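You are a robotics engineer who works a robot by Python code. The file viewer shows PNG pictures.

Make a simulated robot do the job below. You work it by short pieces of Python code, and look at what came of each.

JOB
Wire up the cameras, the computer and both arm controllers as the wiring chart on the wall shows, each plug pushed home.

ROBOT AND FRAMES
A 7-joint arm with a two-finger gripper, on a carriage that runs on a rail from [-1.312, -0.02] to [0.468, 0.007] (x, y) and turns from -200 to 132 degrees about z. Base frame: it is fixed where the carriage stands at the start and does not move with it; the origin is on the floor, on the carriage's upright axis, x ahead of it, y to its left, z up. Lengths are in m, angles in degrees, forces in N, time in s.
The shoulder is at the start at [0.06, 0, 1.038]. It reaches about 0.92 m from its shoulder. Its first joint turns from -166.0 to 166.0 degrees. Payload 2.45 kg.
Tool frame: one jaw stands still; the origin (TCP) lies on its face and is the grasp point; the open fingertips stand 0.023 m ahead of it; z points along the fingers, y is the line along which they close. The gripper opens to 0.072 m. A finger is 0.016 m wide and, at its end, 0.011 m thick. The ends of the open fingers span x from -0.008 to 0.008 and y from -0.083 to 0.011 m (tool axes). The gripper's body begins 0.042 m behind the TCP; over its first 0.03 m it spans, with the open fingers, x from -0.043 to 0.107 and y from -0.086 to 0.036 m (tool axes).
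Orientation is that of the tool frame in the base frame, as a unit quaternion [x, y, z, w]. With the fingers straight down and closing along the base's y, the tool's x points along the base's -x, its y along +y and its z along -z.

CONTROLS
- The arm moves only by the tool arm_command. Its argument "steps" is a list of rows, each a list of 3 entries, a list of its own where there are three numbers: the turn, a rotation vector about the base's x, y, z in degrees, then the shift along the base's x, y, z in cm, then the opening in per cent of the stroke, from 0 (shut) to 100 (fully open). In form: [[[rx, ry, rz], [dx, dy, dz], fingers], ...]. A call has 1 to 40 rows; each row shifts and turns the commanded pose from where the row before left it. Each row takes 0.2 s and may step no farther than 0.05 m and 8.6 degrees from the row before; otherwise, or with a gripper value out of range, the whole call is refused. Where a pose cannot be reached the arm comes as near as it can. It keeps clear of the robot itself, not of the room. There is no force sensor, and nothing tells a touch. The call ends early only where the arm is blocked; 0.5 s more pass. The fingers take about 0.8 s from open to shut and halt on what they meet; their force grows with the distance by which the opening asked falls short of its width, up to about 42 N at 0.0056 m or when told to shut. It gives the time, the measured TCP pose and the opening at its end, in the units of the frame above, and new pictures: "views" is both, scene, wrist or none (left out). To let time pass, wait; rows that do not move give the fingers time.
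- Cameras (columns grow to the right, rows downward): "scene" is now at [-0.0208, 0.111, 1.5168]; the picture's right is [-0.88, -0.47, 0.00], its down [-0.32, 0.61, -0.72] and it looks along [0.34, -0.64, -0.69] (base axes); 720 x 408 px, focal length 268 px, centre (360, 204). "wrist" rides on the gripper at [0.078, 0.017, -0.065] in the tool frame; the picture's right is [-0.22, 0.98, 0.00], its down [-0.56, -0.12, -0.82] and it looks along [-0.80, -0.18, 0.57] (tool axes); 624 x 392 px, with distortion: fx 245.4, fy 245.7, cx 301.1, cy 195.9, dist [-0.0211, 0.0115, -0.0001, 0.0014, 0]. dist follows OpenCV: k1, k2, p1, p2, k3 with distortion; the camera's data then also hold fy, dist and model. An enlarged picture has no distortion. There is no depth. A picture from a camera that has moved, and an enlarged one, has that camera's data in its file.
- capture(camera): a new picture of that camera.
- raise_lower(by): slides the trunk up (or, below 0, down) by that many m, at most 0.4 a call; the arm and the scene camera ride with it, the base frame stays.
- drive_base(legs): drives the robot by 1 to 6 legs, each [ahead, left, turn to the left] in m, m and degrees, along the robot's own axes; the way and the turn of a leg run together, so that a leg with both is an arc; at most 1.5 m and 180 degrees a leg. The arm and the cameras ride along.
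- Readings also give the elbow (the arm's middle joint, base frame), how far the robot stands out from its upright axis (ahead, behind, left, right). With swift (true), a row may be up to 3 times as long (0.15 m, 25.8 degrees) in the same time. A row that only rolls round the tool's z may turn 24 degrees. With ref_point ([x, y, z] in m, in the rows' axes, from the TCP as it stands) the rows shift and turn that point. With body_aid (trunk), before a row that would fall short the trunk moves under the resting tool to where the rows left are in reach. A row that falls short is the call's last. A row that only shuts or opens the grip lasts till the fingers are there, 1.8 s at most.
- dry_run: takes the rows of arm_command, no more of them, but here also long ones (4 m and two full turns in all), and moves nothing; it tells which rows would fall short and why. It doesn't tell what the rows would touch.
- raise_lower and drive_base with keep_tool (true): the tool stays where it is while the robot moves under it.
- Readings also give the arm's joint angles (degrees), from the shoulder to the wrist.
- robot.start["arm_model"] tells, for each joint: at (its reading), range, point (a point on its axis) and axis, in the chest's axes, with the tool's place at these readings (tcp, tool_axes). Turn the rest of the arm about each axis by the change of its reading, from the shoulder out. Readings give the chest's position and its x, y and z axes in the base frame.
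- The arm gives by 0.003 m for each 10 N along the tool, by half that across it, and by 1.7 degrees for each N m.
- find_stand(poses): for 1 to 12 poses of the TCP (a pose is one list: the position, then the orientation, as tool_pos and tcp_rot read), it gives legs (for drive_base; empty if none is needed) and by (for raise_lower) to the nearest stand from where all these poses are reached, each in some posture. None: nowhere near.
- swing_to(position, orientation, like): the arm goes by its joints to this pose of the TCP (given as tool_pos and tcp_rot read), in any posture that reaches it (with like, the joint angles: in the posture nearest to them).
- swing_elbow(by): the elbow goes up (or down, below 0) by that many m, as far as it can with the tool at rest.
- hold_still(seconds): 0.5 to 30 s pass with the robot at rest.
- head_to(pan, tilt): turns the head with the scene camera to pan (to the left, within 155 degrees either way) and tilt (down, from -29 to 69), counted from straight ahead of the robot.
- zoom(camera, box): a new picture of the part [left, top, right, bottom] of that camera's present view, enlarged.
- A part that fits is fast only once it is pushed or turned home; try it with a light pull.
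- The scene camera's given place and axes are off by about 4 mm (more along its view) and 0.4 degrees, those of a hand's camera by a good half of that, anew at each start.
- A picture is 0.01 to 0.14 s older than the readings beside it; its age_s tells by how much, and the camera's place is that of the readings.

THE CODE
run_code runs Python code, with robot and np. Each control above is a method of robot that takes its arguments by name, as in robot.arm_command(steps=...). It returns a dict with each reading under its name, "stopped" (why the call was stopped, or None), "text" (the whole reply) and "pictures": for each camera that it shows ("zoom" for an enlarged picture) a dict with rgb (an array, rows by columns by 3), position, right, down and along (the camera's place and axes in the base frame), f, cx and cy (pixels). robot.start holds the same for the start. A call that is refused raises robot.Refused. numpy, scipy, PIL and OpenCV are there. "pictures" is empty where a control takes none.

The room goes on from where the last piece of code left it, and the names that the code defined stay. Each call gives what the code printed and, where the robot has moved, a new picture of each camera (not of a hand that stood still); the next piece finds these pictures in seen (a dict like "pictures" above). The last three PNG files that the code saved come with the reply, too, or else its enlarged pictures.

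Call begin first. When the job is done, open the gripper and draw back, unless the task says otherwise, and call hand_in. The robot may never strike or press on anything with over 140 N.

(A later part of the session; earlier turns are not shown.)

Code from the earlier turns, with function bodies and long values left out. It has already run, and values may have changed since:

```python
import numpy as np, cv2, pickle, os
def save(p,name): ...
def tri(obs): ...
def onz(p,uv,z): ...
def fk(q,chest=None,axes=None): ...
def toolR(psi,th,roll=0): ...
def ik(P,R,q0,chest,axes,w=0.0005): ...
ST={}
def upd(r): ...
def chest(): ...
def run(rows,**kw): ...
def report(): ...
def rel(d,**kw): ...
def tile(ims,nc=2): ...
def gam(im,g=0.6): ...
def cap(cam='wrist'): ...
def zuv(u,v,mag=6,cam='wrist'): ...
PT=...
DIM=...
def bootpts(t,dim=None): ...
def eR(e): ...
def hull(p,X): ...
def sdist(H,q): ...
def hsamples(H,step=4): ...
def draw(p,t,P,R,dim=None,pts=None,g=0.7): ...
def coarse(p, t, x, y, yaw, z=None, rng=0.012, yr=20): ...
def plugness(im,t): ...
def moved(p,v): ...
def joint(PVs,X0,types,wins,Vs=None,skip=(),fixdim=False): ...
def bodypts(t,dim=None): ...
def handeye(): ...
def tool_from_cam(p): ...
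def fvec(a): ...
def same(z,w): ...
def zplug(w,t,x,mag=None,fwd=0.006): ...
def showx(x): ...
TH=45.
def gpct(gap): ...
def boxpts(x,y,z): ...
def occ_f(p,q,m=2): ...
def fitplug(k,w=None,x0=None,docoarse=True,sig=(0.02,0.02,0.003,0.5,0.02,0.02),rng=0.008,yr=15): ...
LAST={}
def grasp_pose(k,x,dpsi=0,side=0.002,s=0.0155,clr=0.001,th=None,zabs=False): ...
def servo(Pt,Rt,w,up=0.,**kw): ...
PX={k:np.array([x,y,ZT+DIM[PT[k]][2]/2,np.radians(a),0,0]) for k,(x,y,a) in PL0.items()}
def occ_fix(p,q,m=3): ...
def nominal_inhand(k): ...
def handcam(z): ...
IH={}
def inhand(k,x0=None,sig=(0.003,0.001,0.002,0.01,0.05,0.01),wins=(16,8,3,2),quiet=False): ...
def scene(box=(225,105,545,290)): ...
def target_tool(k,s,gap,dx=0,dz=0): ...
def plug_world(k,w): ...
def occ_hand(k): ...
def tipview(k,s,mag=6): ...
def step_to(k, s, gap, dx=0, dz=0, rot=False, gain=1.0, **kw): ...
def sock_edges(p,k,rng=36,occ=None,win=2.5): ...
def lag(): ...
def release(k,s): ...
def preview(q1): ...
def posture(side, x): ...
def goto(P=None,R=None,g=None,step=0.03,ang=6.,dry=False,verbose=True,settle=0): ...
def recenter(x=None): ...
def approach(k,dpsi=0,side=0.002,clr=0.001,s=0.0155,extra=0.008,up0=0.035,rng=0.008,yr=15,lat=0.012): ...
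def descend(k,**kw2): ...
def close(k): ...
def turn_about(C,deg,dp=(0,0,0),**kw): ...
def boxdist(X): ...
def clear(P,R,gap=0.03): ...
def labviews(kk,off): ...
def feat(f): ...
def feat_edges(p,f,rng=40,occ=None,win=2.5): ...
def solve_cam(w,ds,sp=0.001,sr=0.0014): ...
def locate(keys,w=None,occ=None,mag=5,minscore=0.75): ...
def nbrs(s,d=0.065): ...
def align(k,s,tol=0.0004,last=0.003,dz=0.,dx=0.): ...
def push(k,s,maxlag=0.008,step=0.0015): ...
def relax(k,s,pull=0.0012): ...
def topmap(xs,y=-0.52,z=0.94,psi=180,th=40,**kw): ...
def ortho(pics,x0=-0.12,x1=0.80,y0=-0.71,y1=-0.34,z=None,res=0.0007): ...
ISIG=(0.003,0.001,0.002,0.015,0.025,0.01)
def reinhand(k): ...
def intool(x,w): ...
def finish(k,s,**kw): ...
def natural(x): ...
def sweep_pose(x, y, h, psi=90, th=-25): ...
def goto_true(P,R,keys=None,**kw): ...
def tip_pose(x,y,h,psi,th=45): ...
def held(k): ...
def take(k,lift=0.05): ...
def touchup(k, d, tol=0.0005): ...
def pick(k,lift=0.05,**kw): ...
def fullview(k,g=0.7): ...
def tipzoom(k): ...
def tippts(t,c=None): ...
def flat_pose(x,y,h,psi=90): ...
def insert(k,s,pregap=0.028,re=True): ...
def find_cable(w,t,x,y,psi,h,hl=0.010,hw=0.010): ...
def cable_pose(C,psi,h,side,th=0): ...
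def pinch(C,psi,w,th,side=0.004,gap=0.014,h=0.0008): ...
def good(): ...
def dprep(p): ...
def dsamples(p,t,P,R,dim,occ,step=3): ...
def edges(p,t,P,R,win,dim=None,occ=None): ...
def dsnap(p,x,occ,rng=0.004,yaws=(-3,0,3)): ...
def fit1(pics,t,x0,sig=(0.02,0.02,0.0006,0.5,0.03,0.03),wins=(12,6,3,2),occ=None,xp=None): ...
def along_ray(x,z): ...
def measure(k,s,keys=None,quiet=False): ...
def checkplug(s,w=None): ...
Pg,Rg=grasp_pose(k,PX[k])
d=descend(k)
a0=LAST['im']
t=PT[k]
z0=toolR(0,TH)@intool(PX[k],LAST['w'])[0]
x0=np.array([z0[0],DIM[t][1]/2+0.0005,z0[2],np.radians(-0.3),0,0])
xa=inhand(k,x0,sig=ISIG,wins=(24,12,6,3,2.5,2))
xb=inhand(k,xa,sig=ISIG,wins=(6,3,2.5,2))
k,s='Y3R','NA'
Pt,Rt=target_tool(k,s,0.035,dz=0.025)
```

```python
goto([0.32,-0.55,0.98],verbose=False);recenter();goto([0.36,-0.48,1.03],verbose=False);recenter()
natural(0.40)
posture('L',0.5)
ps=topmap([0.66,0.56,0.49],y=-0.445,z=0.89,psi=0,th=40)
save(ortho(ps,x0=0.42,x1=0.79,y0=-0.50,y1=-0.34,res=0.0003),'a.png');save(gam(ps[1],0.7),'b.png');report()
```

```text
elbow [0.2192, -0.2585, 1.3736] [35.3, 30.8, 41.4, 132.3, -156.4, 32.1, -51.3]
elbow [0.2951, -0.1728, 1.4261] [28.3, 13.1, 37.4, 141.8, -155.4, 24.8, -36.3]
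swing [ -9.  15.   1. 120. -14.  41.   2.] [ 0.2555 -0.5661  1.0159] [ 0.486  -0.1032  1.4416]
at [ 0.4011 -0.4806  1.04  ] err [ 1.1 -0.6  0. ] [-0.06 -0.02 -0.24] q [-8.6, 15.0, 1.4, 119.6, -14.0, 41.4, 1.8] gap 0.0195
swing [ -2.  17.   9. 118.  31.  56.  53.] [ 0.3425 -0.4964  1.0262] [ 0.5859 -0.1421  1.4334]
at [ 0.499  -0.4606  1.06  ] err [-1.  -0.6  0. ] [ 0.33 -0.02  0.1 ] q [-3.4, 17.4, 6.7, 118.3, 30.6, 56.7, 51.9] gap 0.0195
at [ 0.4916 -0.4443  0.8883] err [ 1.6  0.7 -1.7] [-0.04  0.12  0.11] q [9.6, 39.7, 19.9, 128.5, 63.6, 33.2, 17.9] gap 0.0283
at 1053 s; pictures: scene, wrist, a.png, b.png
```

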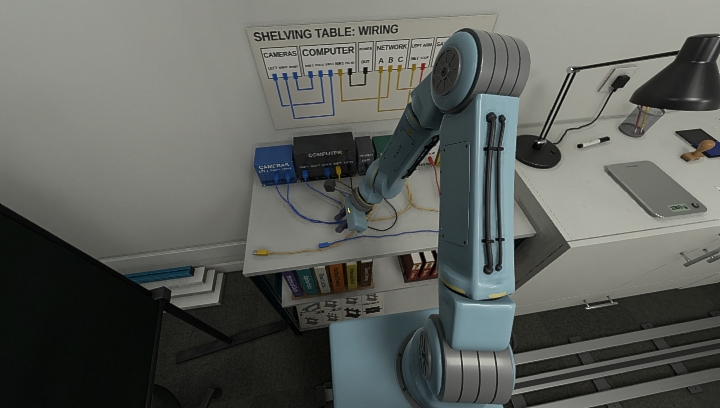

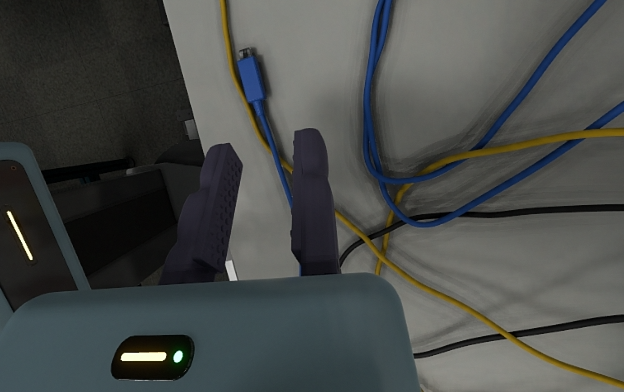

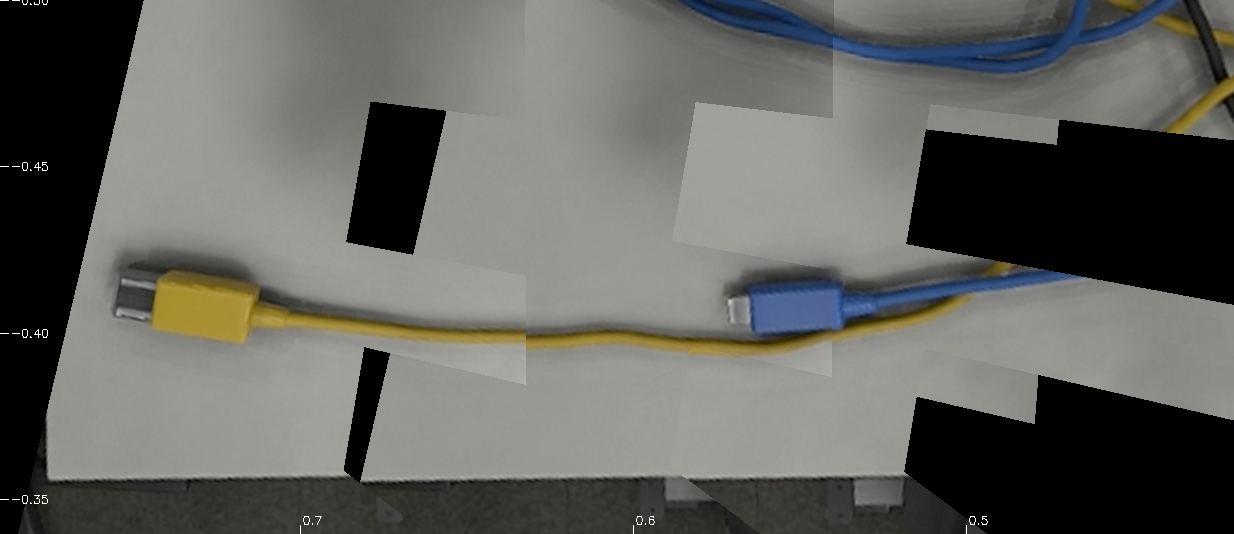

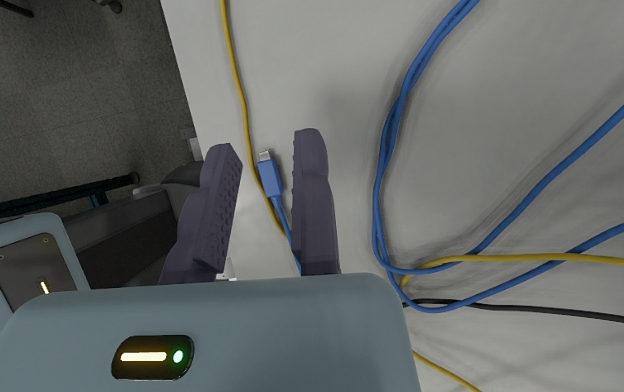

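```python
k='B3C';PX[k]=np.array([0.562,-0.4075,0.8048,np.radians(3),0,0])
x=approach(k,side=0.004,clr=0.0052,s=0.015,extra=0.004,up0=0.032)
d=descend(k);touchup(k,d);a0=LAST['im'];print(toolR(0,TH)@intool(PX[k],LAST['w'])[0]*1000)
rel([0,-0.012,0],step=0.003,settle=1,verbose=False);a1=gam(zuv(275,160,4),0.7)
rel([0.0,-0.016,0],step=0.003,settle=2)
save(tile([a0,a1,gam(zuv(275,160,4),0.7)]),'a.png')
```

```text
at [ 0.5303 -0.4316  0.8604] err [0.7 0.1 0.8] [ 0.05 -0.07 -0.13] q [10.3, 47.2, 25.8, 128.7, 75.4, 30.7, 4.8] gap 0.0325
[ 0.5638 -0.4089  0.8054] [3.8 0.7 0.1] (0.12, 211)
[ 0.564  -0.4084  0.8056] [3.7 0.8 0.2] (0.18, 141)
left to go (fwd,left,up) mm [0.9 0.7 0.4] [ 0.5643 -0.408   0.8063] [3.9 0.7 0.1] (0.14, 161) tcp z 0.8287 0.826
[ 26.4426  11.2057 -22.4523]
at [ 0.5398 -0.4493  0.829 ] err [ 0.1 -0.8  1.1] [0.01 0.03 0.46] q [8.0, 52.6, 24.3, 123.6, 74.2, 30.4, 4.6] gap 0.0205
at 1060 s; pictures: scene, wrist, a.png
```

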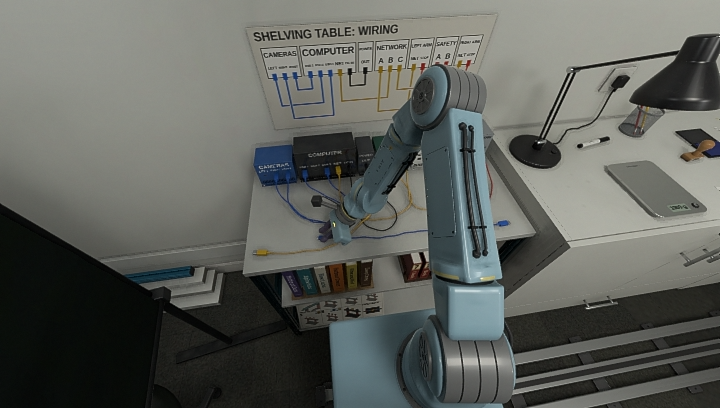

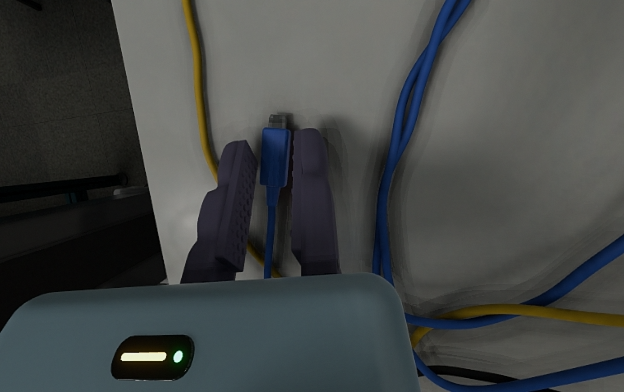

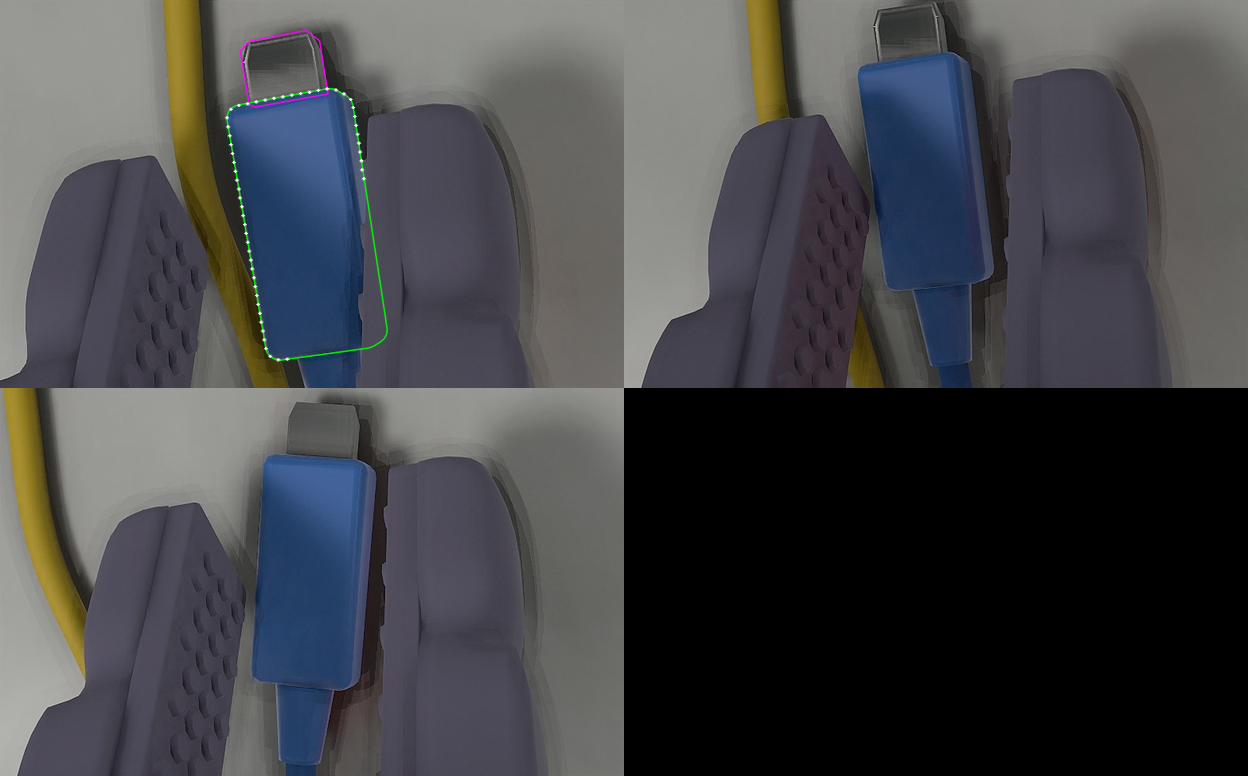

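```python
PX[k]=np.array([0.5635,-0.4355,0.8056,np.radians(-8),0.01,0])
x=fitplug(k,rng=0.006,yr=10,sig=(0.02,0.02,0.002,0.5,0.01,0.01));print(showx(x),LAST['e']);good()
LAST['kw']=dict(dpsi=0,side=0.003,clr=0.0004,s=0.015)
d=descend(k);touchup(k,d);a0=LAST['im']
a=take(k,0.02)
run([[[0,0,0],[0,0,0],0.]]*5);held(k)
x=inhand(k,IH[k],sig=ISIG,wins=(6,3,2.5,2));LAST['ihs']=[x.copy(),x.copy()]
save(tile([a0,LAST['im']]),'a.png');report()
```

```text
[ 0.5638 -0.4384  0.8053] [-10.1   0.7   0. ] (0.16, 168)
left to go (fwd,left,up) mm [ 0.   0.3 -0.4] [ 0.5641 -0.4375  0.8055] [-11.    0.9   0.1] (0.11, 144) tcp z 0.8239 0.8223
gap 0.0116
before grip [ 25.67   9.54 -18.48]
in hand [ 26.06   7.1  -18.1 ] [-0.31  0.33  0.02] (0.22, 126)
in hand [ 26.06   7.02 -18.13] [0.02 0.26 0.06] (0.27, 128)
in hand [ 26.15   7.22 -18.69] [-0.14 -0.09  0.03] (0.24, 125)
in hand [ 26.15   7.25 -18.79] [-0.06  0.18  0.05] (0.21, 125)
at [ 0.5388 -0.4409  0.8443] err [ 0.6 -0.1  0.2] [ 0.35  0.15 -0.17] q [6.9, 48.7, 23.8, 131.5, 107.9, 32.3, -16.0] gap 0.0116
at 1068 s; pictures: scene, wrist, a.png
```

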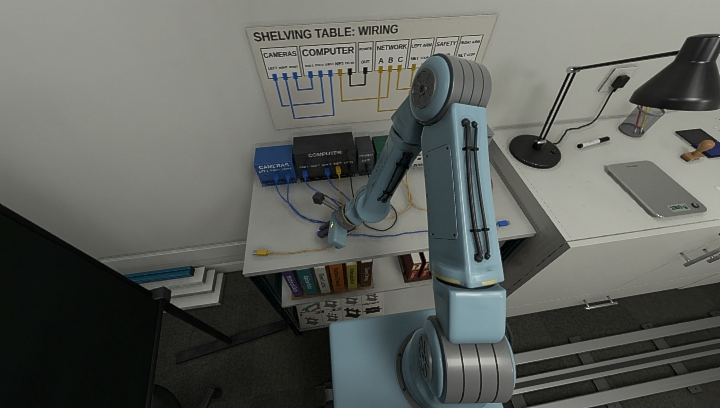

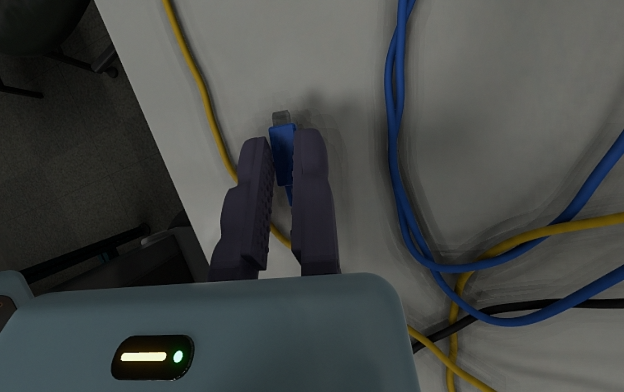

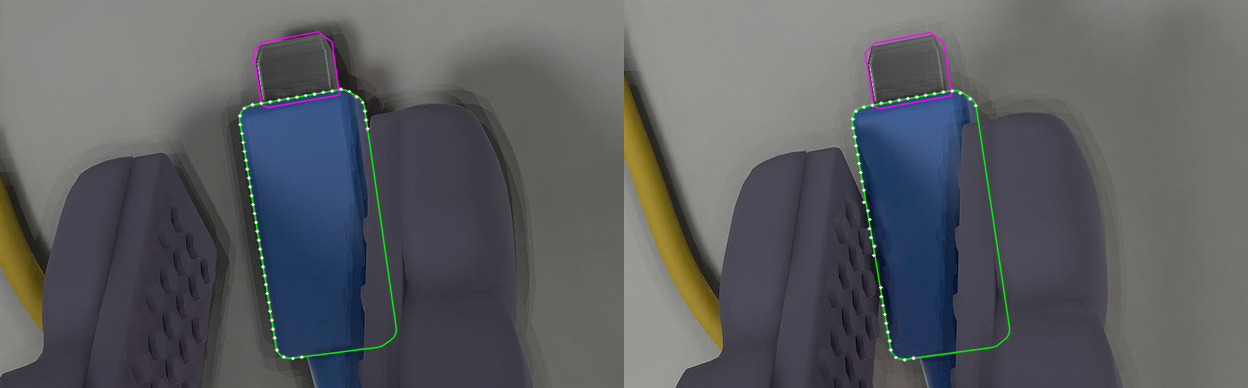

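```python
r=upd(robot.head_to(pan=45,tilt=45));p=r['pictures']['scene'];save(gam(p,0.6),'b.png');PS=p
print(p['position'])
r=upd(robot.head_to(pan=-8,tilt=52))
Pt,Rt=target_tool('B3C','CL',0.0)
q,e=ik(Pt,Rt,[-30,50,0,90,120,30,30],*chest());print(q.round(0),e,fk(q,*chest())[2].round(3))
q,e=ik(Pt,Rt,[-50,55,-35,90,150,30,40],*chest());print(q.round(0),e,fk(q,*chest())[2].round(3))
```

```text
[0.5761 0.0061 1.5148]
[-58.  64. -33.  81. 155. -10.  78.] 6.885049401807972e-05 [[ 0.332 -0.054  0.869]
 [ 0.332 -0.054  1.037]
 [ 0.425 -0.112  1.091]
 [ 0.642 -0.272  1.189]
 [ 0.686 -0.362  1.14 ]
 [ 0.719 -0.521  0.992]
 [ 0.72  -0.571  0.943]]
[-59.  64. -35.  81. 164.  -9.  70.] 4.891713430047027e-05 [[ 0.332 -0.054  0.869]
 [ 0.332 -0.054  1.037]
 [ 0.426 -0.111  1.09 ]
 [ 0.646 -0.269  1.186]
 [ 0.689 -0.359  1.138]
 [ 0.719 -0.521  0.992]
 [ 0.72  -0.571  0.943]]
at 1071 s; pictures: scene, wrist, b.png
```

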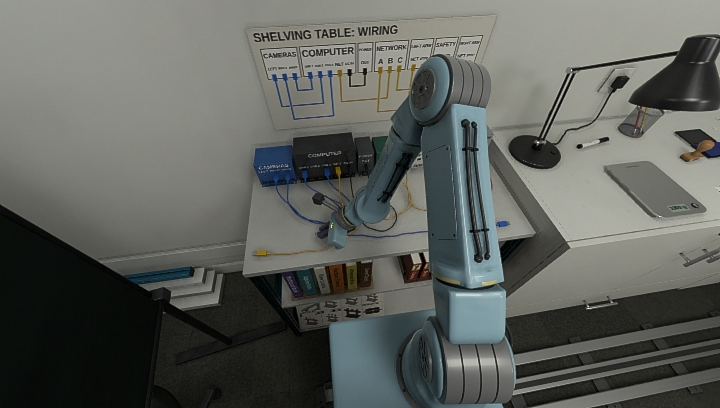

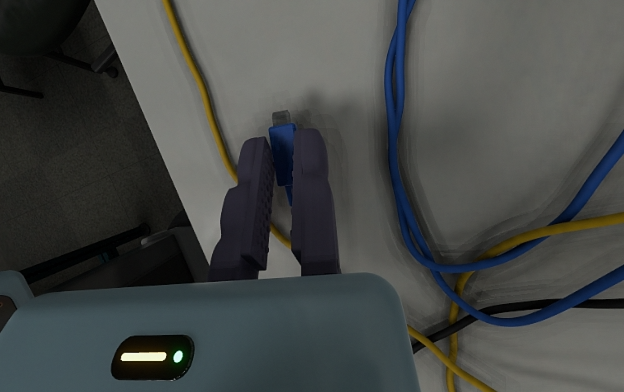

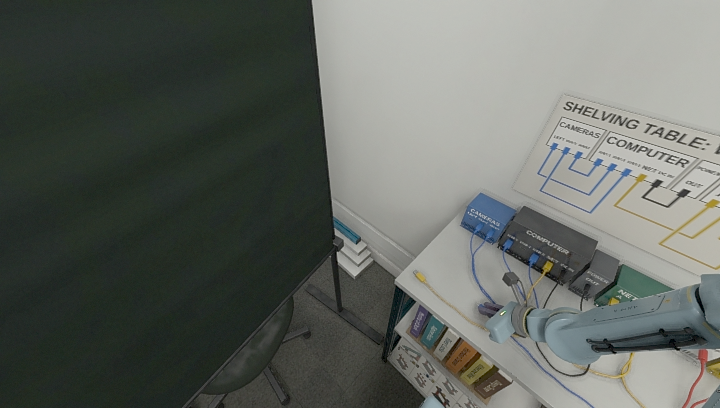

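```python
sc=cap('scene')
X,e=tri([(PS,(336,243)),(sc,(160,294))]);print(X,e,onz(PS,(340,308),0.03))
assert X[0]>0.93
k,s='B3C','CL'
print(clear(*target_tool(k,s,-0.0067),gap=0.013))
goto([0.57,-0.45,0.89],step=0.01,verbose=False);held(k)
goto([0.66,-0.50,0.91],toolR(-40,45),step=0.01,ang=5,verbose=True);held(k)
save(scene(),'c.png')
Pt,Rt=target_tool(k,s,0.035,dz=0.04);goto(Pt,Rt,step=0.01,ang=5,settle=1);held(k);print(ST['elbow'])
save(scene(),'b.png')
```

```text
[ 1.1146 -0.406   0.6242] [7.1, 7.1] [ 1.1168 -0.3813  0.03  ]
{'body': 40, 'flange': 67, 'wrist': 105, 'cam': 55, 'fing': 4}
at [ 0.6603 -0.499   0.9095] err [ 0.3  1.  -0.5] [-0.02  0.11  0.11] q [-25.7, 38.9, 8.8, 121.6, 152.1, 28.3, -5.0] gap 0.0116
at [ 0.7199 -0.6148  0.9042] err [-0.4  0.5 -0. ] [-0.33  0.03  0.  ] q [-64.5, 58.2, -37.6, 88.6, 165.0, -8.7, 69.1] gap 0.0116
[0.6495, -0.232, 1.2254]
at 1078 s; pictures: scene, wrist, c.png, b.png
```

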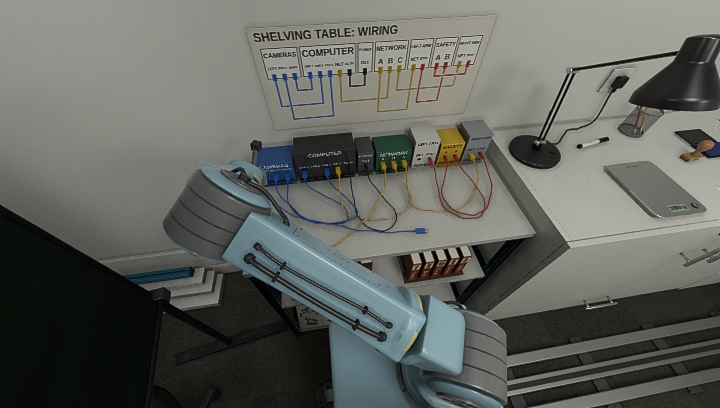

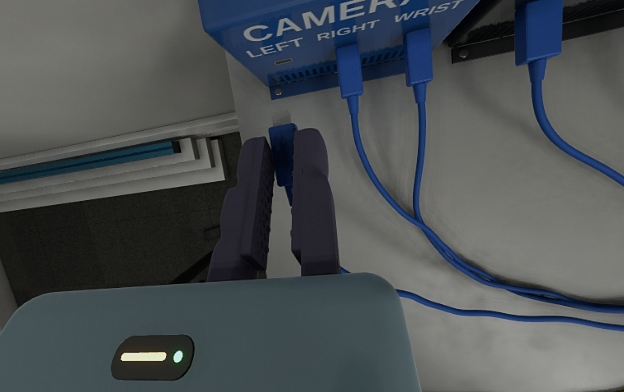

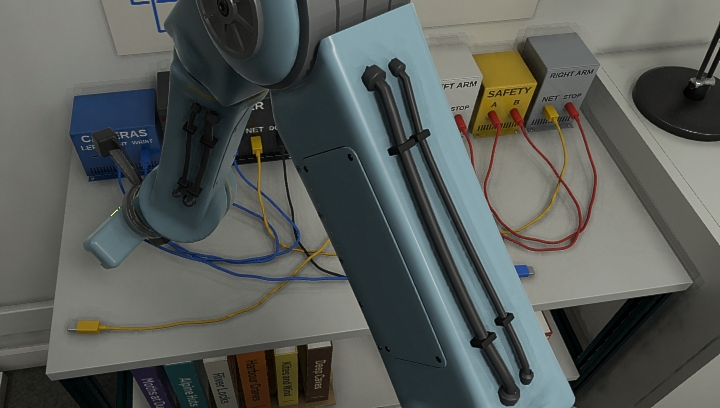

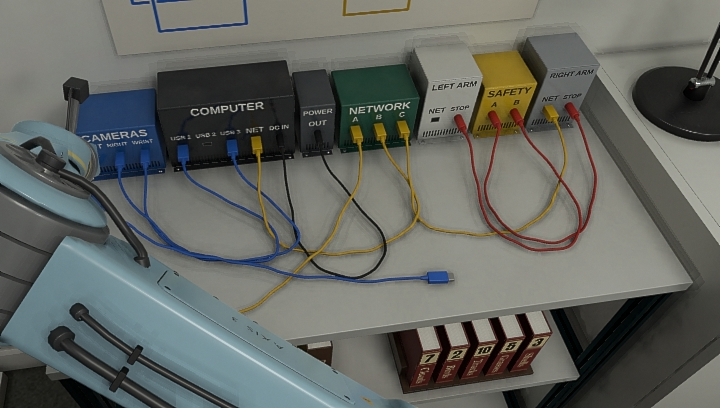

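```python
CAMD[:3]=[-0.001,0.0005,-0.001]
print(insert(k,s));print(ST['elbow'])
save(scene(),'b.png')
```

```text
at [ 0.7195 -0.6227  0.8682] err [-0.9 -0.4 -0. ] [-0.33  0.03  0.  ] q [-63.7, 62.7, -37.8, 86.9, 164.7, -5.9, 70.3] gap 0.0116
at [ 0.7207 -0.6226  0.8691] err [ 0.3 -0.3  0.9] [ 0.29 -0.01  0.11] q [-13.2, 68.0, 50.4, 86.5, 86.4, -71.3, 130.5] gap 0.0116
in hand [ 26.     7.19 -18.72] [-0.09  0.49  0.05] (0.2, 117)
use [ 26.08   7.22 -18.75] [-0.08  0.34  0.05]
tip [-2.22 27.67  4.12] ang [ 0.1  0.5 -0. ] lag [-2.2 -0.6  0.3] sCL,lCL,lCR e0.32 sdz0.11 [-0.8 -0.  -0.9]
tip [-0.93 20.6   0.42] ang [ 0.1  0.  -0.1] lag [-3.2 -0.   0.8] sCL,lCL,lCR e0.30 sdz0.10 [-1.2 -0.6 -0.8]
tip [ 0.66  9.37 -0.98] ang [ 0.1  0.  -0.1] lag [-2.6  1.4 -0.2] sCL,lCL,lCR e0.31 sdz0.10 [-0.9  0.3 -0.5]
tip [0.2  3.46 0.14] ang [ 0.1 -0.  -0.2] lag [-2.3  0.8 -0.1] sCL,lCL,lCR e0.43 sdz0.11 [-3.   0.6 -0.1]
tip [0.81 0.48 0.53] ang [ 0.1 -0.1 -0.1] lag [-1.7  1.   0.3] sCL,lCL,lCR e0.29 sdz0.11 [-1.7 -0.4 -0.6]
tip [ 0.68 -0.12  0.5 ] ang [ 0.1 -0.1 -0.2] lag [-1.8  1.9  0.3] sCL,lCL,lCR e0.42 sdz0.12 [-2.  -1.9  0.1]
tip [ 0.63 -1.21  0.45] ang [ 0.1  0.2 -0.1] lag [-1.9  2.3  0.4] lCL,lCR e0.14 sdz0.13 [-3.  -0.1 -0.2]
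tip [ 0.73 -1.77  0.52] ang [ 0.   0.1 -0.1] lag [-1.7  3.2  0.4] lCL,lCR e0.18 sdz0.13 [-1.1  0.4 -0.7]
tip [ 0.8  -2.1   0.55] ang [ 0.   0.3 -0.1] lag [-1.7  4.3  0.6] lCL,lCR e0.18 sdz0.13 [-1.  -0.6 -1.2]
tip [ 0.75 -2.8   0.44] ang [ 0.   0.4 -0.2] lag [-2.   5.1  0.6] lCL,lCR e0.15 sdz0.14 [-1.   0.1 -0.5]
tip [ 0.66 -3.2   0.51] ang [ 0.2  0.5 -0.1] lag [-2.4  6.1  0.8] lCL,lCR e0.19 sdz0.14 [-1.3  0.4 -1.2]
tip [ 0.3  -4.13  0.44] ang [ 0.1  0.7 -0.3] lag [-2.6  6.7  0.9] lCL,lCR e0.14 sdz0.15 [-1.4  0.8 -1.4]
tip [ 0.26 -7.16  0.31] ang [ 0.1  0.4 -0.2] lag [-2.6  5.2  0.7] lCL,lCR e0.15 sdz0.18 [-2.1  0.3 -0.4]
tip [ 0.28 -7.14  0.41] ang [ 0.1  0.6 -0.2] lag [-2.4  6.7  1. ] lCL,lCR e0.16 sdz0.19 [-1.3  0.6 -2.3]
home
tip [ 0.24 -7.14  0.44] ang [ 0.  -0.1 -0.1] lag [-2.3 -0.1 -0.4] lCL,lCR e0.17 sdz0.18 [-2.5 -0.6 -1.5]
holds a light pull
CL B3C shoulder x,gap,z [ 0.31 -0.39  0.1 ] [ 0.2  0.1 -0. ] (0.24, 196) 3
True
[0.4402, -0.4147, 1.1952]
at 1096 s; pictures: scene, wrist, a.png, b.png
```

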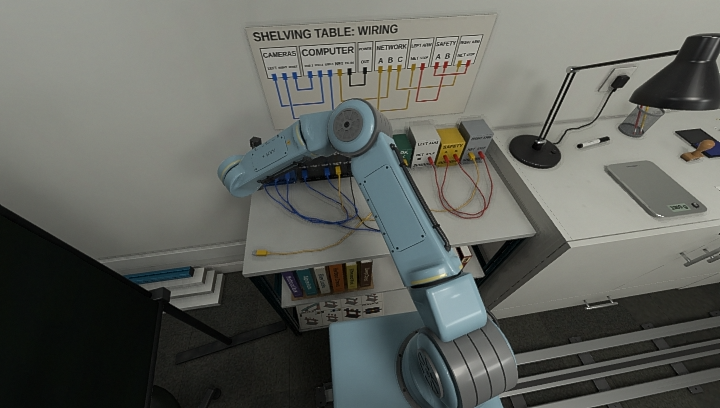

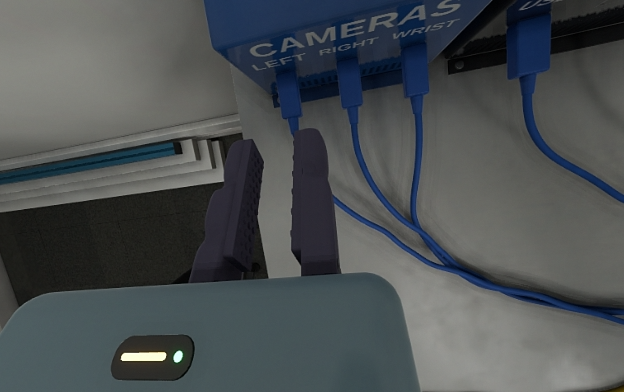

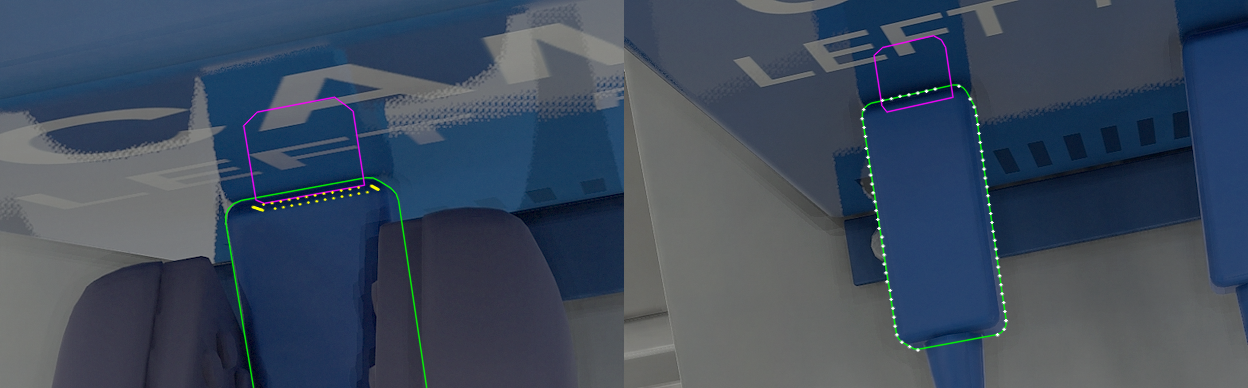

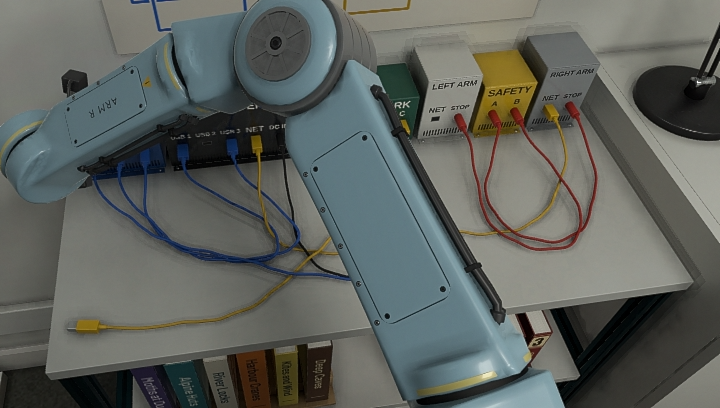

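```python
goto([0.68,-0.56,0.98],verbose=True);recenter();goto([0.50,-0.48,1.04],verbose=True);recenter()
natural(0.40);posture('R',0.30)
goto([0.30,-0.395,0.91],toolR(180,40),g=45,settle=2)
w=cap();save(gam(w,0.7),'b.png');save(ortho([w],x0=0.15,x1=0.42,y0=-0.52,y1=-0.34,res=0.0004),'a.png');save(scene(),'c.png')
```

```text
at [ 0.6794 -0.5573  0.981 ] err [-0.6  2.7  1. ] [0.1  0.04 0.48] q [-7.1, 50.7, 55.0, 104.3, 95.4, -73.1, 134.6] gap 0.0173
elbow [0.4862, -0.2893, 1.3312] [-30.8, 38.3, 17.0, 104.2, 98.4, -43.5, 130.3]
at [ 0.5008 -0.479   1.0409] err [0.8 1.  0.9] [0.13 0.16 0.34] q [-16.5, 13.9, 14.7, 134.3, 74.9, -29.3, 141.2] gap 0.0173
elbow [0.3803, -0.1812, 1.4207] [-16.6, 14.0, 14.7, 134.2, 75.2, -29.4, 141.0]
swing [ -9.  15.   1. 120. -14.  41.   1.] [ 0.3108 -0.5181  0.9969] [ 0.5352 -0.0989  1.4421]
at [ 0.4001 -0.481   1.0402] err [ 0.1 -1.   0.2] [-0.3  -0.25 -0.06] q [-8.9, 15.0, 1.0, 119.7, -13.7, 41.0, 1.4] gap 0.0173
at [ 0.299  -0.4611  1.0602] err [-1.  -1.1  0.2] [0.21 0.02 0.29] q [-7.7, 17.6, 3.0, 118.1, -61.6, 70.1, -72.2] gap 0.0173
at [ 0.3011 -0.3959  0.9074] err [ 1.1 -0.9 -2.6] [0.04 0.24 0.11] q [-14.5, 32.8, -0.4, 136.1, -77.9, 51.0, -29.0] gap 0.0325
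at 1111 s; pictures: scene, wrist, b.png, a.png, c.png
```

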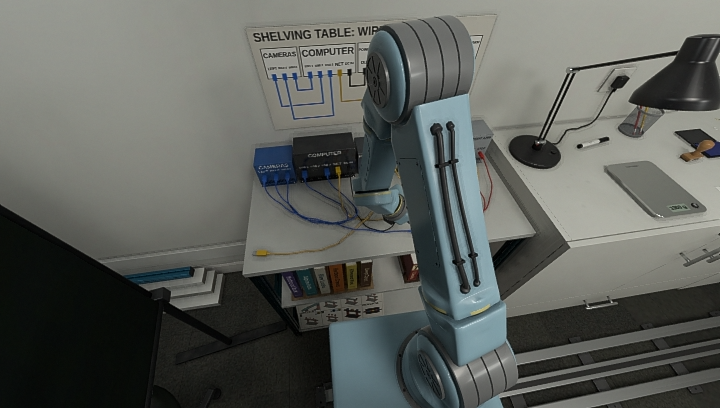

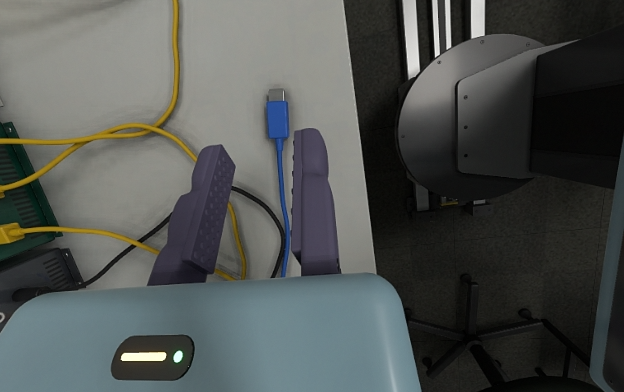

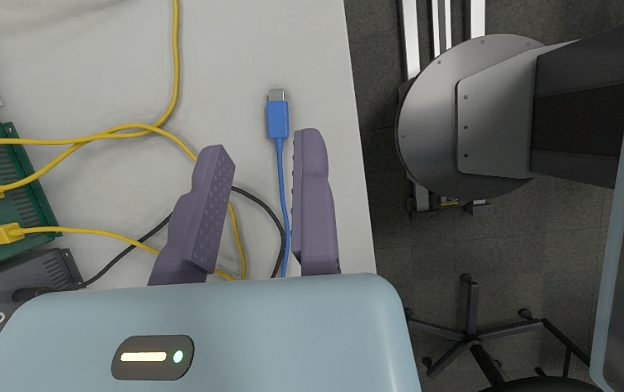

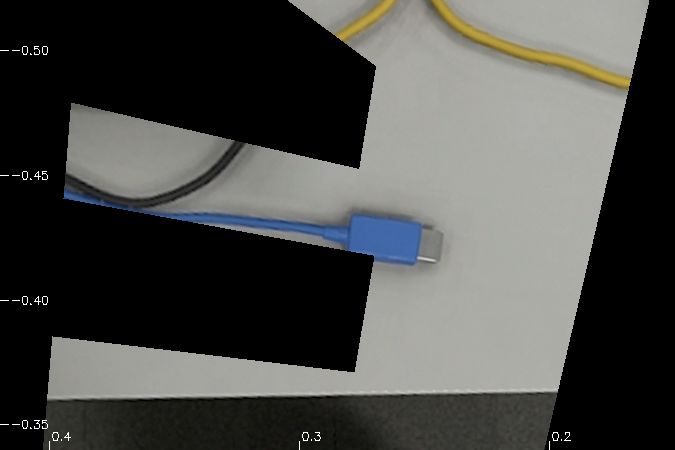

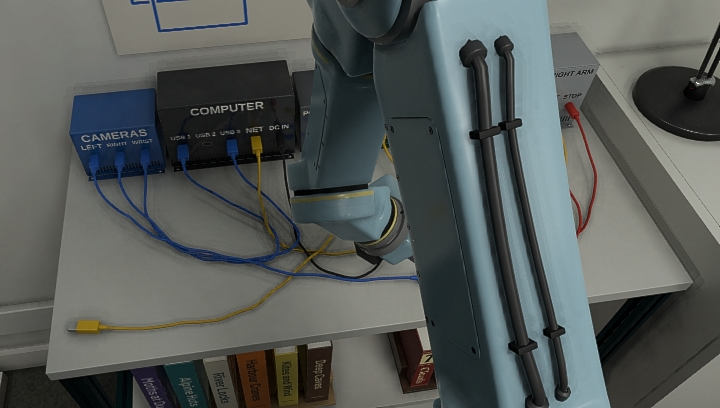

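```python
k='B3A';PX[k]=np.array([0.252,-0.423,0.8049,np.radians(174),0,0])
pick(k,lift=0.02)
run([[[0,0,0],[0,0,0],0.]]*5);held(k)
x=inhand(k,IH[k],sig=ISIG,wins=(6,3,2.5,2));LAST['ihs']=[x.copy(),x.copy()];report()
```

```text
at [ 0.2874 -0.4046  0.8564] err [-0.3  0.  -1. ] [-0.03 -0.03 -0.07] q [-15.4, 43.7, -3.0, 131.5, -79.4, 52.4, -21.2] gap 0.0356
[ 0.254  -0.4212  0.8067] [172.1  -0.2  -0.5] (0.12, 214)
[ 0.2529 -0.4225  0.8075] [172.1  -0.5  -0.4] (0.14, 131)
{'body': 177, 'flange': 212, 'wrist': 179, 'cam': 272, 'fing': 234}
left to go (fwd,left,up) mm [ 0.1 -0.2  0.5] [ 0.2537 -0.4215  0.8054] [172.1  -0.5  -0.3] (0.14, 140) tcp z 0.8224 0.8225
left [ 0.1 -0.2 -0.3]
gap 0.0146
before grip [ 25.61   9.94 -17.87]
in hand [ 25.52   8.61 -17.82] [-0.42 -0.1   0.06] (0.25, 127)
in hand [ 25.52   8.58 -17.83] [-0.43 -0.01  0.1 ] (0.23, 124)
in hand [ 25.58   8.69 -18.22] [-0.5  -0.14  0.  ] (0.22, 126)
in hand [ 25.57   8.69 -18.22] [-0.47 -0.09  0.  ] (0.22, 126)
at [ 0.2802 -0.4146  0.8429] err [ 0.1 -0.8 -1.7] [ 0.18  0.16 -0.  ] q [-14.1, 46.2, -3.4, 128.8, -78.2, 52.2, -21.8] gap 0.0146
at 1120 s; pictures: scene, wrist, a.png
```

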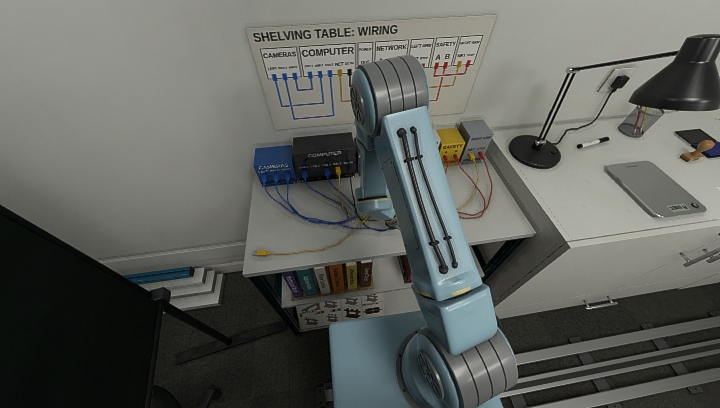

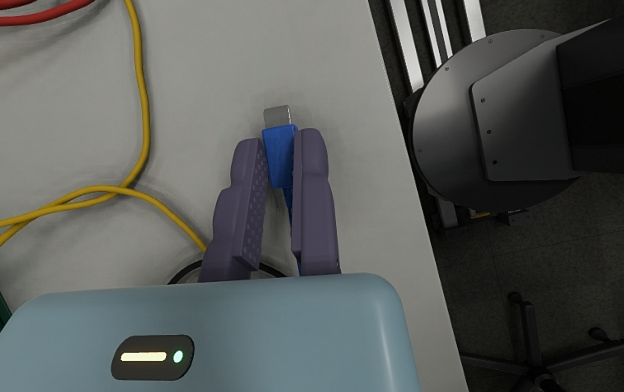

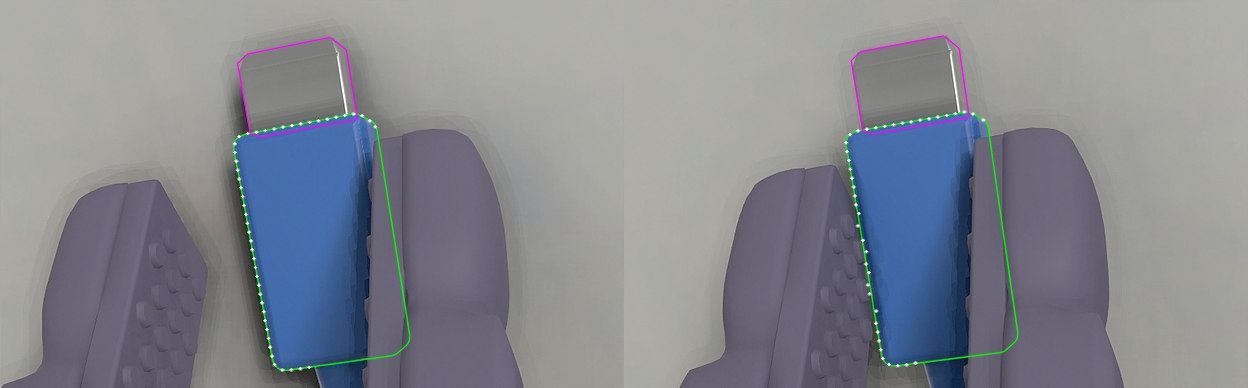

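```python
k,s='B3A','U2'
print(clear(*target_tool(k,s,-0.009),gap=0.016))
goto([0.31,-0.44,0.94],step=0.012,verbose=False);held(k)
goto([0.46,-0.55,1.02],toolR(220,45),step=0.015,ang=5,verbose=True);held(k)
goto([0.57,-0.595,1.0],toolR(260,45),step=0.015,ang=5,verbose=True);held(k)
Pt,Rt=target_tool(k,s,0.03,dz=0.06);goto(Pt,Rt,step=0.012,ang=5,settle=1);held(k);print(ST['elbow'])
print(insert(k,s));print(ST['elbow'])
save(scene(),'b.png')
```

```text
{'body': 38, 'flange': 47, 'wrist': 87, 'cam': 15, 'fing': 3}
at [ 0.4608 -0.5508  1.0189] err [ 0.8 -0.8 -1.1] [0.   0.21 0.23] q [-25.2, 29.7, 4.8, 110.6, -82.3, 61.7, -69.7] gap 0.0146
at [ 0.5697 -0.5955  0.9981] err [-0.3 -0.5 -1.9] [-0.04  0.12  0.12] q [-24.3, 33.7, 10.7, 107.9, -99.3, 38.8, -71.9] gap 0.0146
at [ 0.5451 -0.6228  0.9234] err [-1.3 -1.7 -0.4] [-0.14 -0.14  0.12] q [-16.8, 42.0, 12.1, 109.6, -130.3, 31.5, -50.7] gap 0.0146
[0.4258, -0.3384, 1.3125]
at [ 0.5467 -0.6238  0.8659] err [ 0.2 -0.7 -1.9] [-0.14 -0.14  0.12] q [-15.2, 49.2, 14.2, 109.1, -141.2, 37.6, -44.4] gap 0.0146
in hand [ 25.59   8.59 -18.09] [-0.56 -0.    0.06] (0.16, 122)
use [ 25.58   8.64 -18.15] [-0.51 -0.05  0.03]
tip [-3.69 27.53  1.65] ang [ 0.1 -0.   0.2] lag [-3.8 -0.5 -2.5] lU2,lU3,lU1 e0.27 sdz0.13 [-1.8  0.6 -0.9]
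tip [ 0.34 19.55  0.8 ] ang [ 0.   0.1 -0.4] lag [-3.3 -1.  -1.5] sU2,lU2,lU3,lU1 e0.33 sdz0.09 [-0.9  0.6 -2. ]
tip [-0.35  8.19  1.04] ang [-0.  -0.   0.1] lag [-3.7 -0.8 -0.5] sU2,lU2,lU3,lU1 e0.33 sdz0.10 [-1.1 -0.2 -1.2]
tip [ 0.27  4.92 -0.11] ang [0.1 0.1 0.2] lag [-3.5  0.1 -0.6] sU2,lU2,lU3,lU1 e0.26 sdz0.09 [-1.6  0.5  0.6]
tip [ 0.36  0.13 -0.66] ang [ 0.1 -0.1  0.2] lag [-3.3 -0.  -1.3] lU2,lU3,lU1 e0.19 sdz0.10 [-1.9  1.2 -1. ]
tip [-0.18 -0.64 -0.41] ang [ 0.1 -0.1  0.2] lag [-3.9  0.7 -1.1] lU2,lU3,lU1 e0.14 sdz0.10 [-2.2  0.3 -1.6]
tip [-0.33 -1.78 -0.41] ang [0.1 0.1 0.2] lag [-4.   1.  -0.9] lU2,lU3,lU1 e0.14 sdz0.11 [-2.   0.6 -1. ]
tip [-0.2  -2.7  -0.36] ang [0.  0.1 0.1] lag [-3.8  1.6 -0.9] lU2,lU3,lU1 e0.17 sdz0.11 [-2.6  0.7 -0.7]
tip [ 0.02 -3.68 -0.38] ang [0.  0.  0.2] lag [-3.5  2.1 -0.7] lU2,lU3,lU1 e0.15 sdz0.11 [-1.  0. -1.]
tip [ 0.05 -4.27 -0.41] ang [0.2 0.1 0.3] lag [-3.6  3.8 -0.4] lU2,lU3,lU1 e0.14 sdz0.11 [-1.7  0.6 -1.3]
tip [ 0.2  -5.51 -0.38] ang [0.2 0.3 0.1] lag [-3.4  4.5 -0. ] lU2,lU3,lU1 e0.17 sdz0.11 [-2.   1.1 -1.1]
tip [ 0.2  -8.68 -0.41] ang [0.3 0.2 0.2] lag [-3.6  2.9  0. ] lU2,lU3,lU1 e0.18 sdz0.13 [-0.7  0.3 -1. ]
tip [ 0.2  -9.45 -0.42] ang [0.3 0.1 0.1] lag [-3.5  3.6 -0. ] lU2,lU3,lU1 e0.18 sdz0.14 [-1.2  0.4 -1.6]
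tip [ 0.17 -9.5  -0.4 ] ang [0.3 0.2 0.2] lag [-3.6  5.1  0.1] lU2,lU3,lU1 e0.18 sdz0.13 [-1.3  0.4 -1.5]
home
tip [ 0.15 -9.49 -0.36] ang [ 0.1 -0.4  0.3] lag [-3.5 -0.9 -0.9] lU2,lU3,lU1 e0.19 sdz0.13 [-1.1 -0.4 -1.6]
holds a light pull
U2 B3A shoulder x,gap,z [ 0.13 -0.39 -0.07] [ 0.  -0.7 -0.1] (0.28, 208) 3
True
[0.43, -0.3499, 1.3013]
at 1143 s; pictures: scene, wrist, a.png, b.png
```

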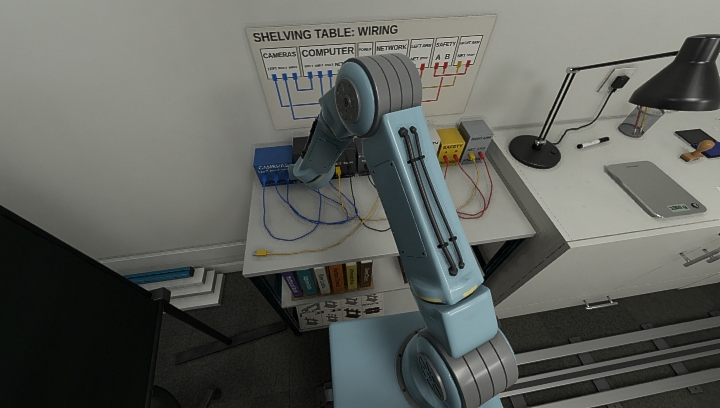

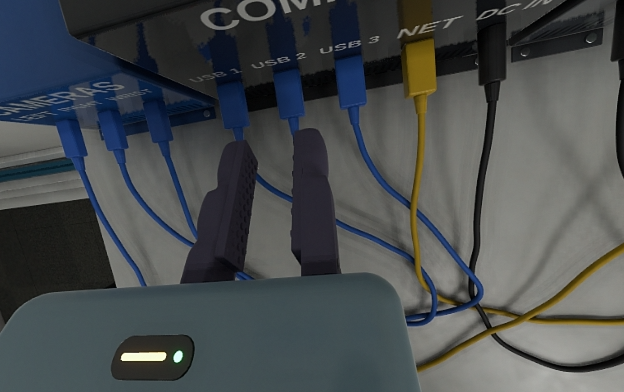

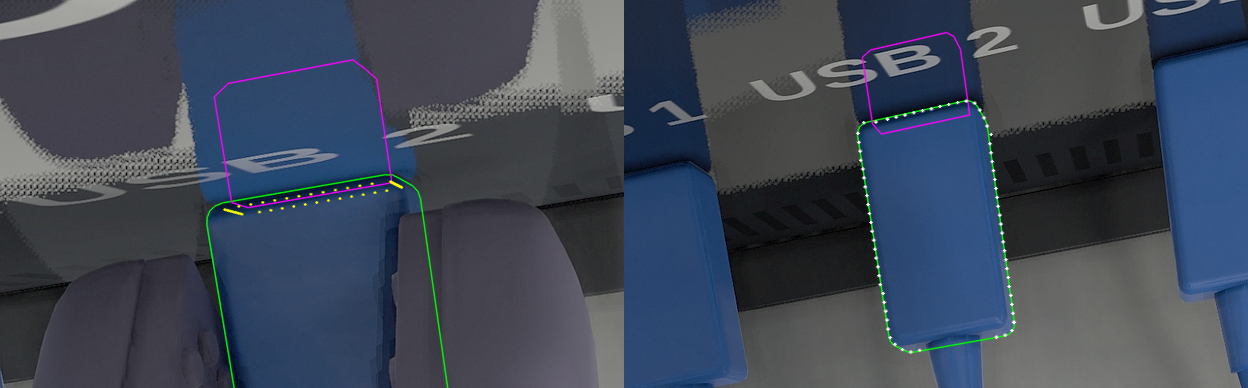

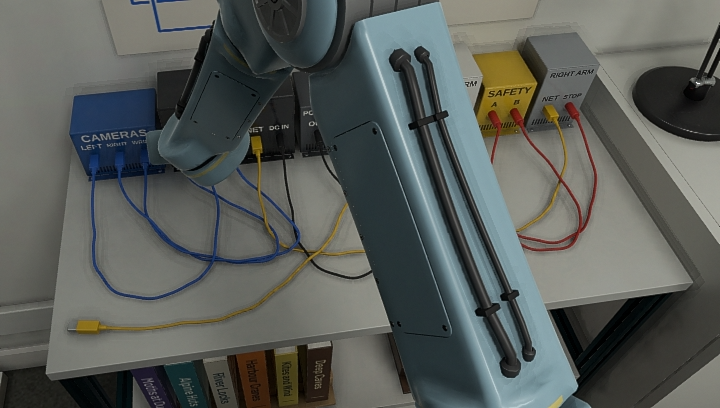

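```python
goto([0.54,-0.55,0.98],verbose=False);goto([0.48,-0.48,1.04],verbose=False);recenter()
natural(0.45);posture('L',0.55)
k='Y3L';PX[k]=np.array([0.742,-0.411,0.8064,np.radians(-8),0,0])
Pg,Rg=grasp_pose(k,PX[k]);goto(Pg+[-0.01,-0.012,0.08],Rg,g=45,step=0.04,ang=8,verbose=True)
pick(k,lift=0.017,rng=0.012)
rel([-0.008,-0.004,0.003],step=0.003,verbose=False,settle=5);held(k)
x=inhand(k,IH[k],sig=ISIG,wins=(6,3,2.5,2));LAST['ihs']=[x.copy(),x.copy()];report()
```

```text
elbow [0.3713, -0.1782, 1.424] [-13.9, 13.2, 13.5, 135.6, -125.4, 26.4, -49.4]
swing [-16.  16.   1. 118. -16.  42.  10.] [ 0.3149 -0.5641  1.016 ] [ 0.5389 -0.1146  1.4408]
at [ 0.4506 -0.4796  1.0397] err [ 0.6  0.4 -0.3] [-0.06  0.01  0.08] q [-15.6, 16.3, 1.4, 117.7, -16.5, 42.4, 9.8] gap 0.0204
swing [ -8.  18.  10. 117.  33.  51.  59.] [ 0.3615 -0.4967  1.0261] [ 0.6363 -0.1574  1.4286]
at [ 0.549  -0.459   1.0601] err [-1.   1.   0.1] [ 0.07 -0.02  0.14] q [-8.2, 18.6, 9.2, 116.5, 32.5, 52.0, 59.0] gap 0.0204
at [ 0.7033 -0.4277  0.9001] err [-1.5  1.1 -2.9] [-0.31  0.01  0.06] q [-21.2, 41.5, 17.6, 121.3, 111.2, 28.7, 6.9] gap 0.0324
at [ 0.706  -0.4271  0.856 ] err [ 0.3  0.5 -1.4] [ 0.09 -0.06 -0.03] q [-24.3, 47.2, 13.6, 120.4, 115.8, 33.8, -1.3] gap 0.0346
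[ 0.7418 -0.4106  0.8079] [-9.1 -0.7  0.9] (0.15, 197)
[ 0.7403 -0.4107  0.8091] [-9.4 -0.7  0.8] (0.11, 123)
{'body': 234, 'flange': 232, 'wrist': 215, 'cam': 227, 'fing': 252}
left to go (fwd,left,up) mm [0.7 0.1 0.3] [ 0.741  -0.409   0.8071] [-9.2 -0.8  0.7] (0.13, 125) tcp z 0.8229 0.8239
gap 0.0136
before grip [ 26.27   9.68 -15.78]
in hand [ 26.35   8.06 -15.72] [-0.54 -0.4   0.04] (0.22, 120)
in hand [ 26.35   8.06 -15.68] [-0.56 -0.58  0.06] (0.19, 116)
in hand [ 26.34   8.07 -15.73] [-0.47 -0.33  0.  ] (0.21, 117)
in hand [ 26.34   8.08 -15.76] [-0.46 -0.45  0.01] (0.22, 112)
at [ 0.7072 -0.4172  0.8441] err [0.4 0.2 0.6] [-0.13  0.07  0.13] q [-28.1, 48.0, 10.3, 122.2, 121.3, 37.6, -6.3] gap 0.0136
at 1165 s; pictures: scene, wrist, a.png
```

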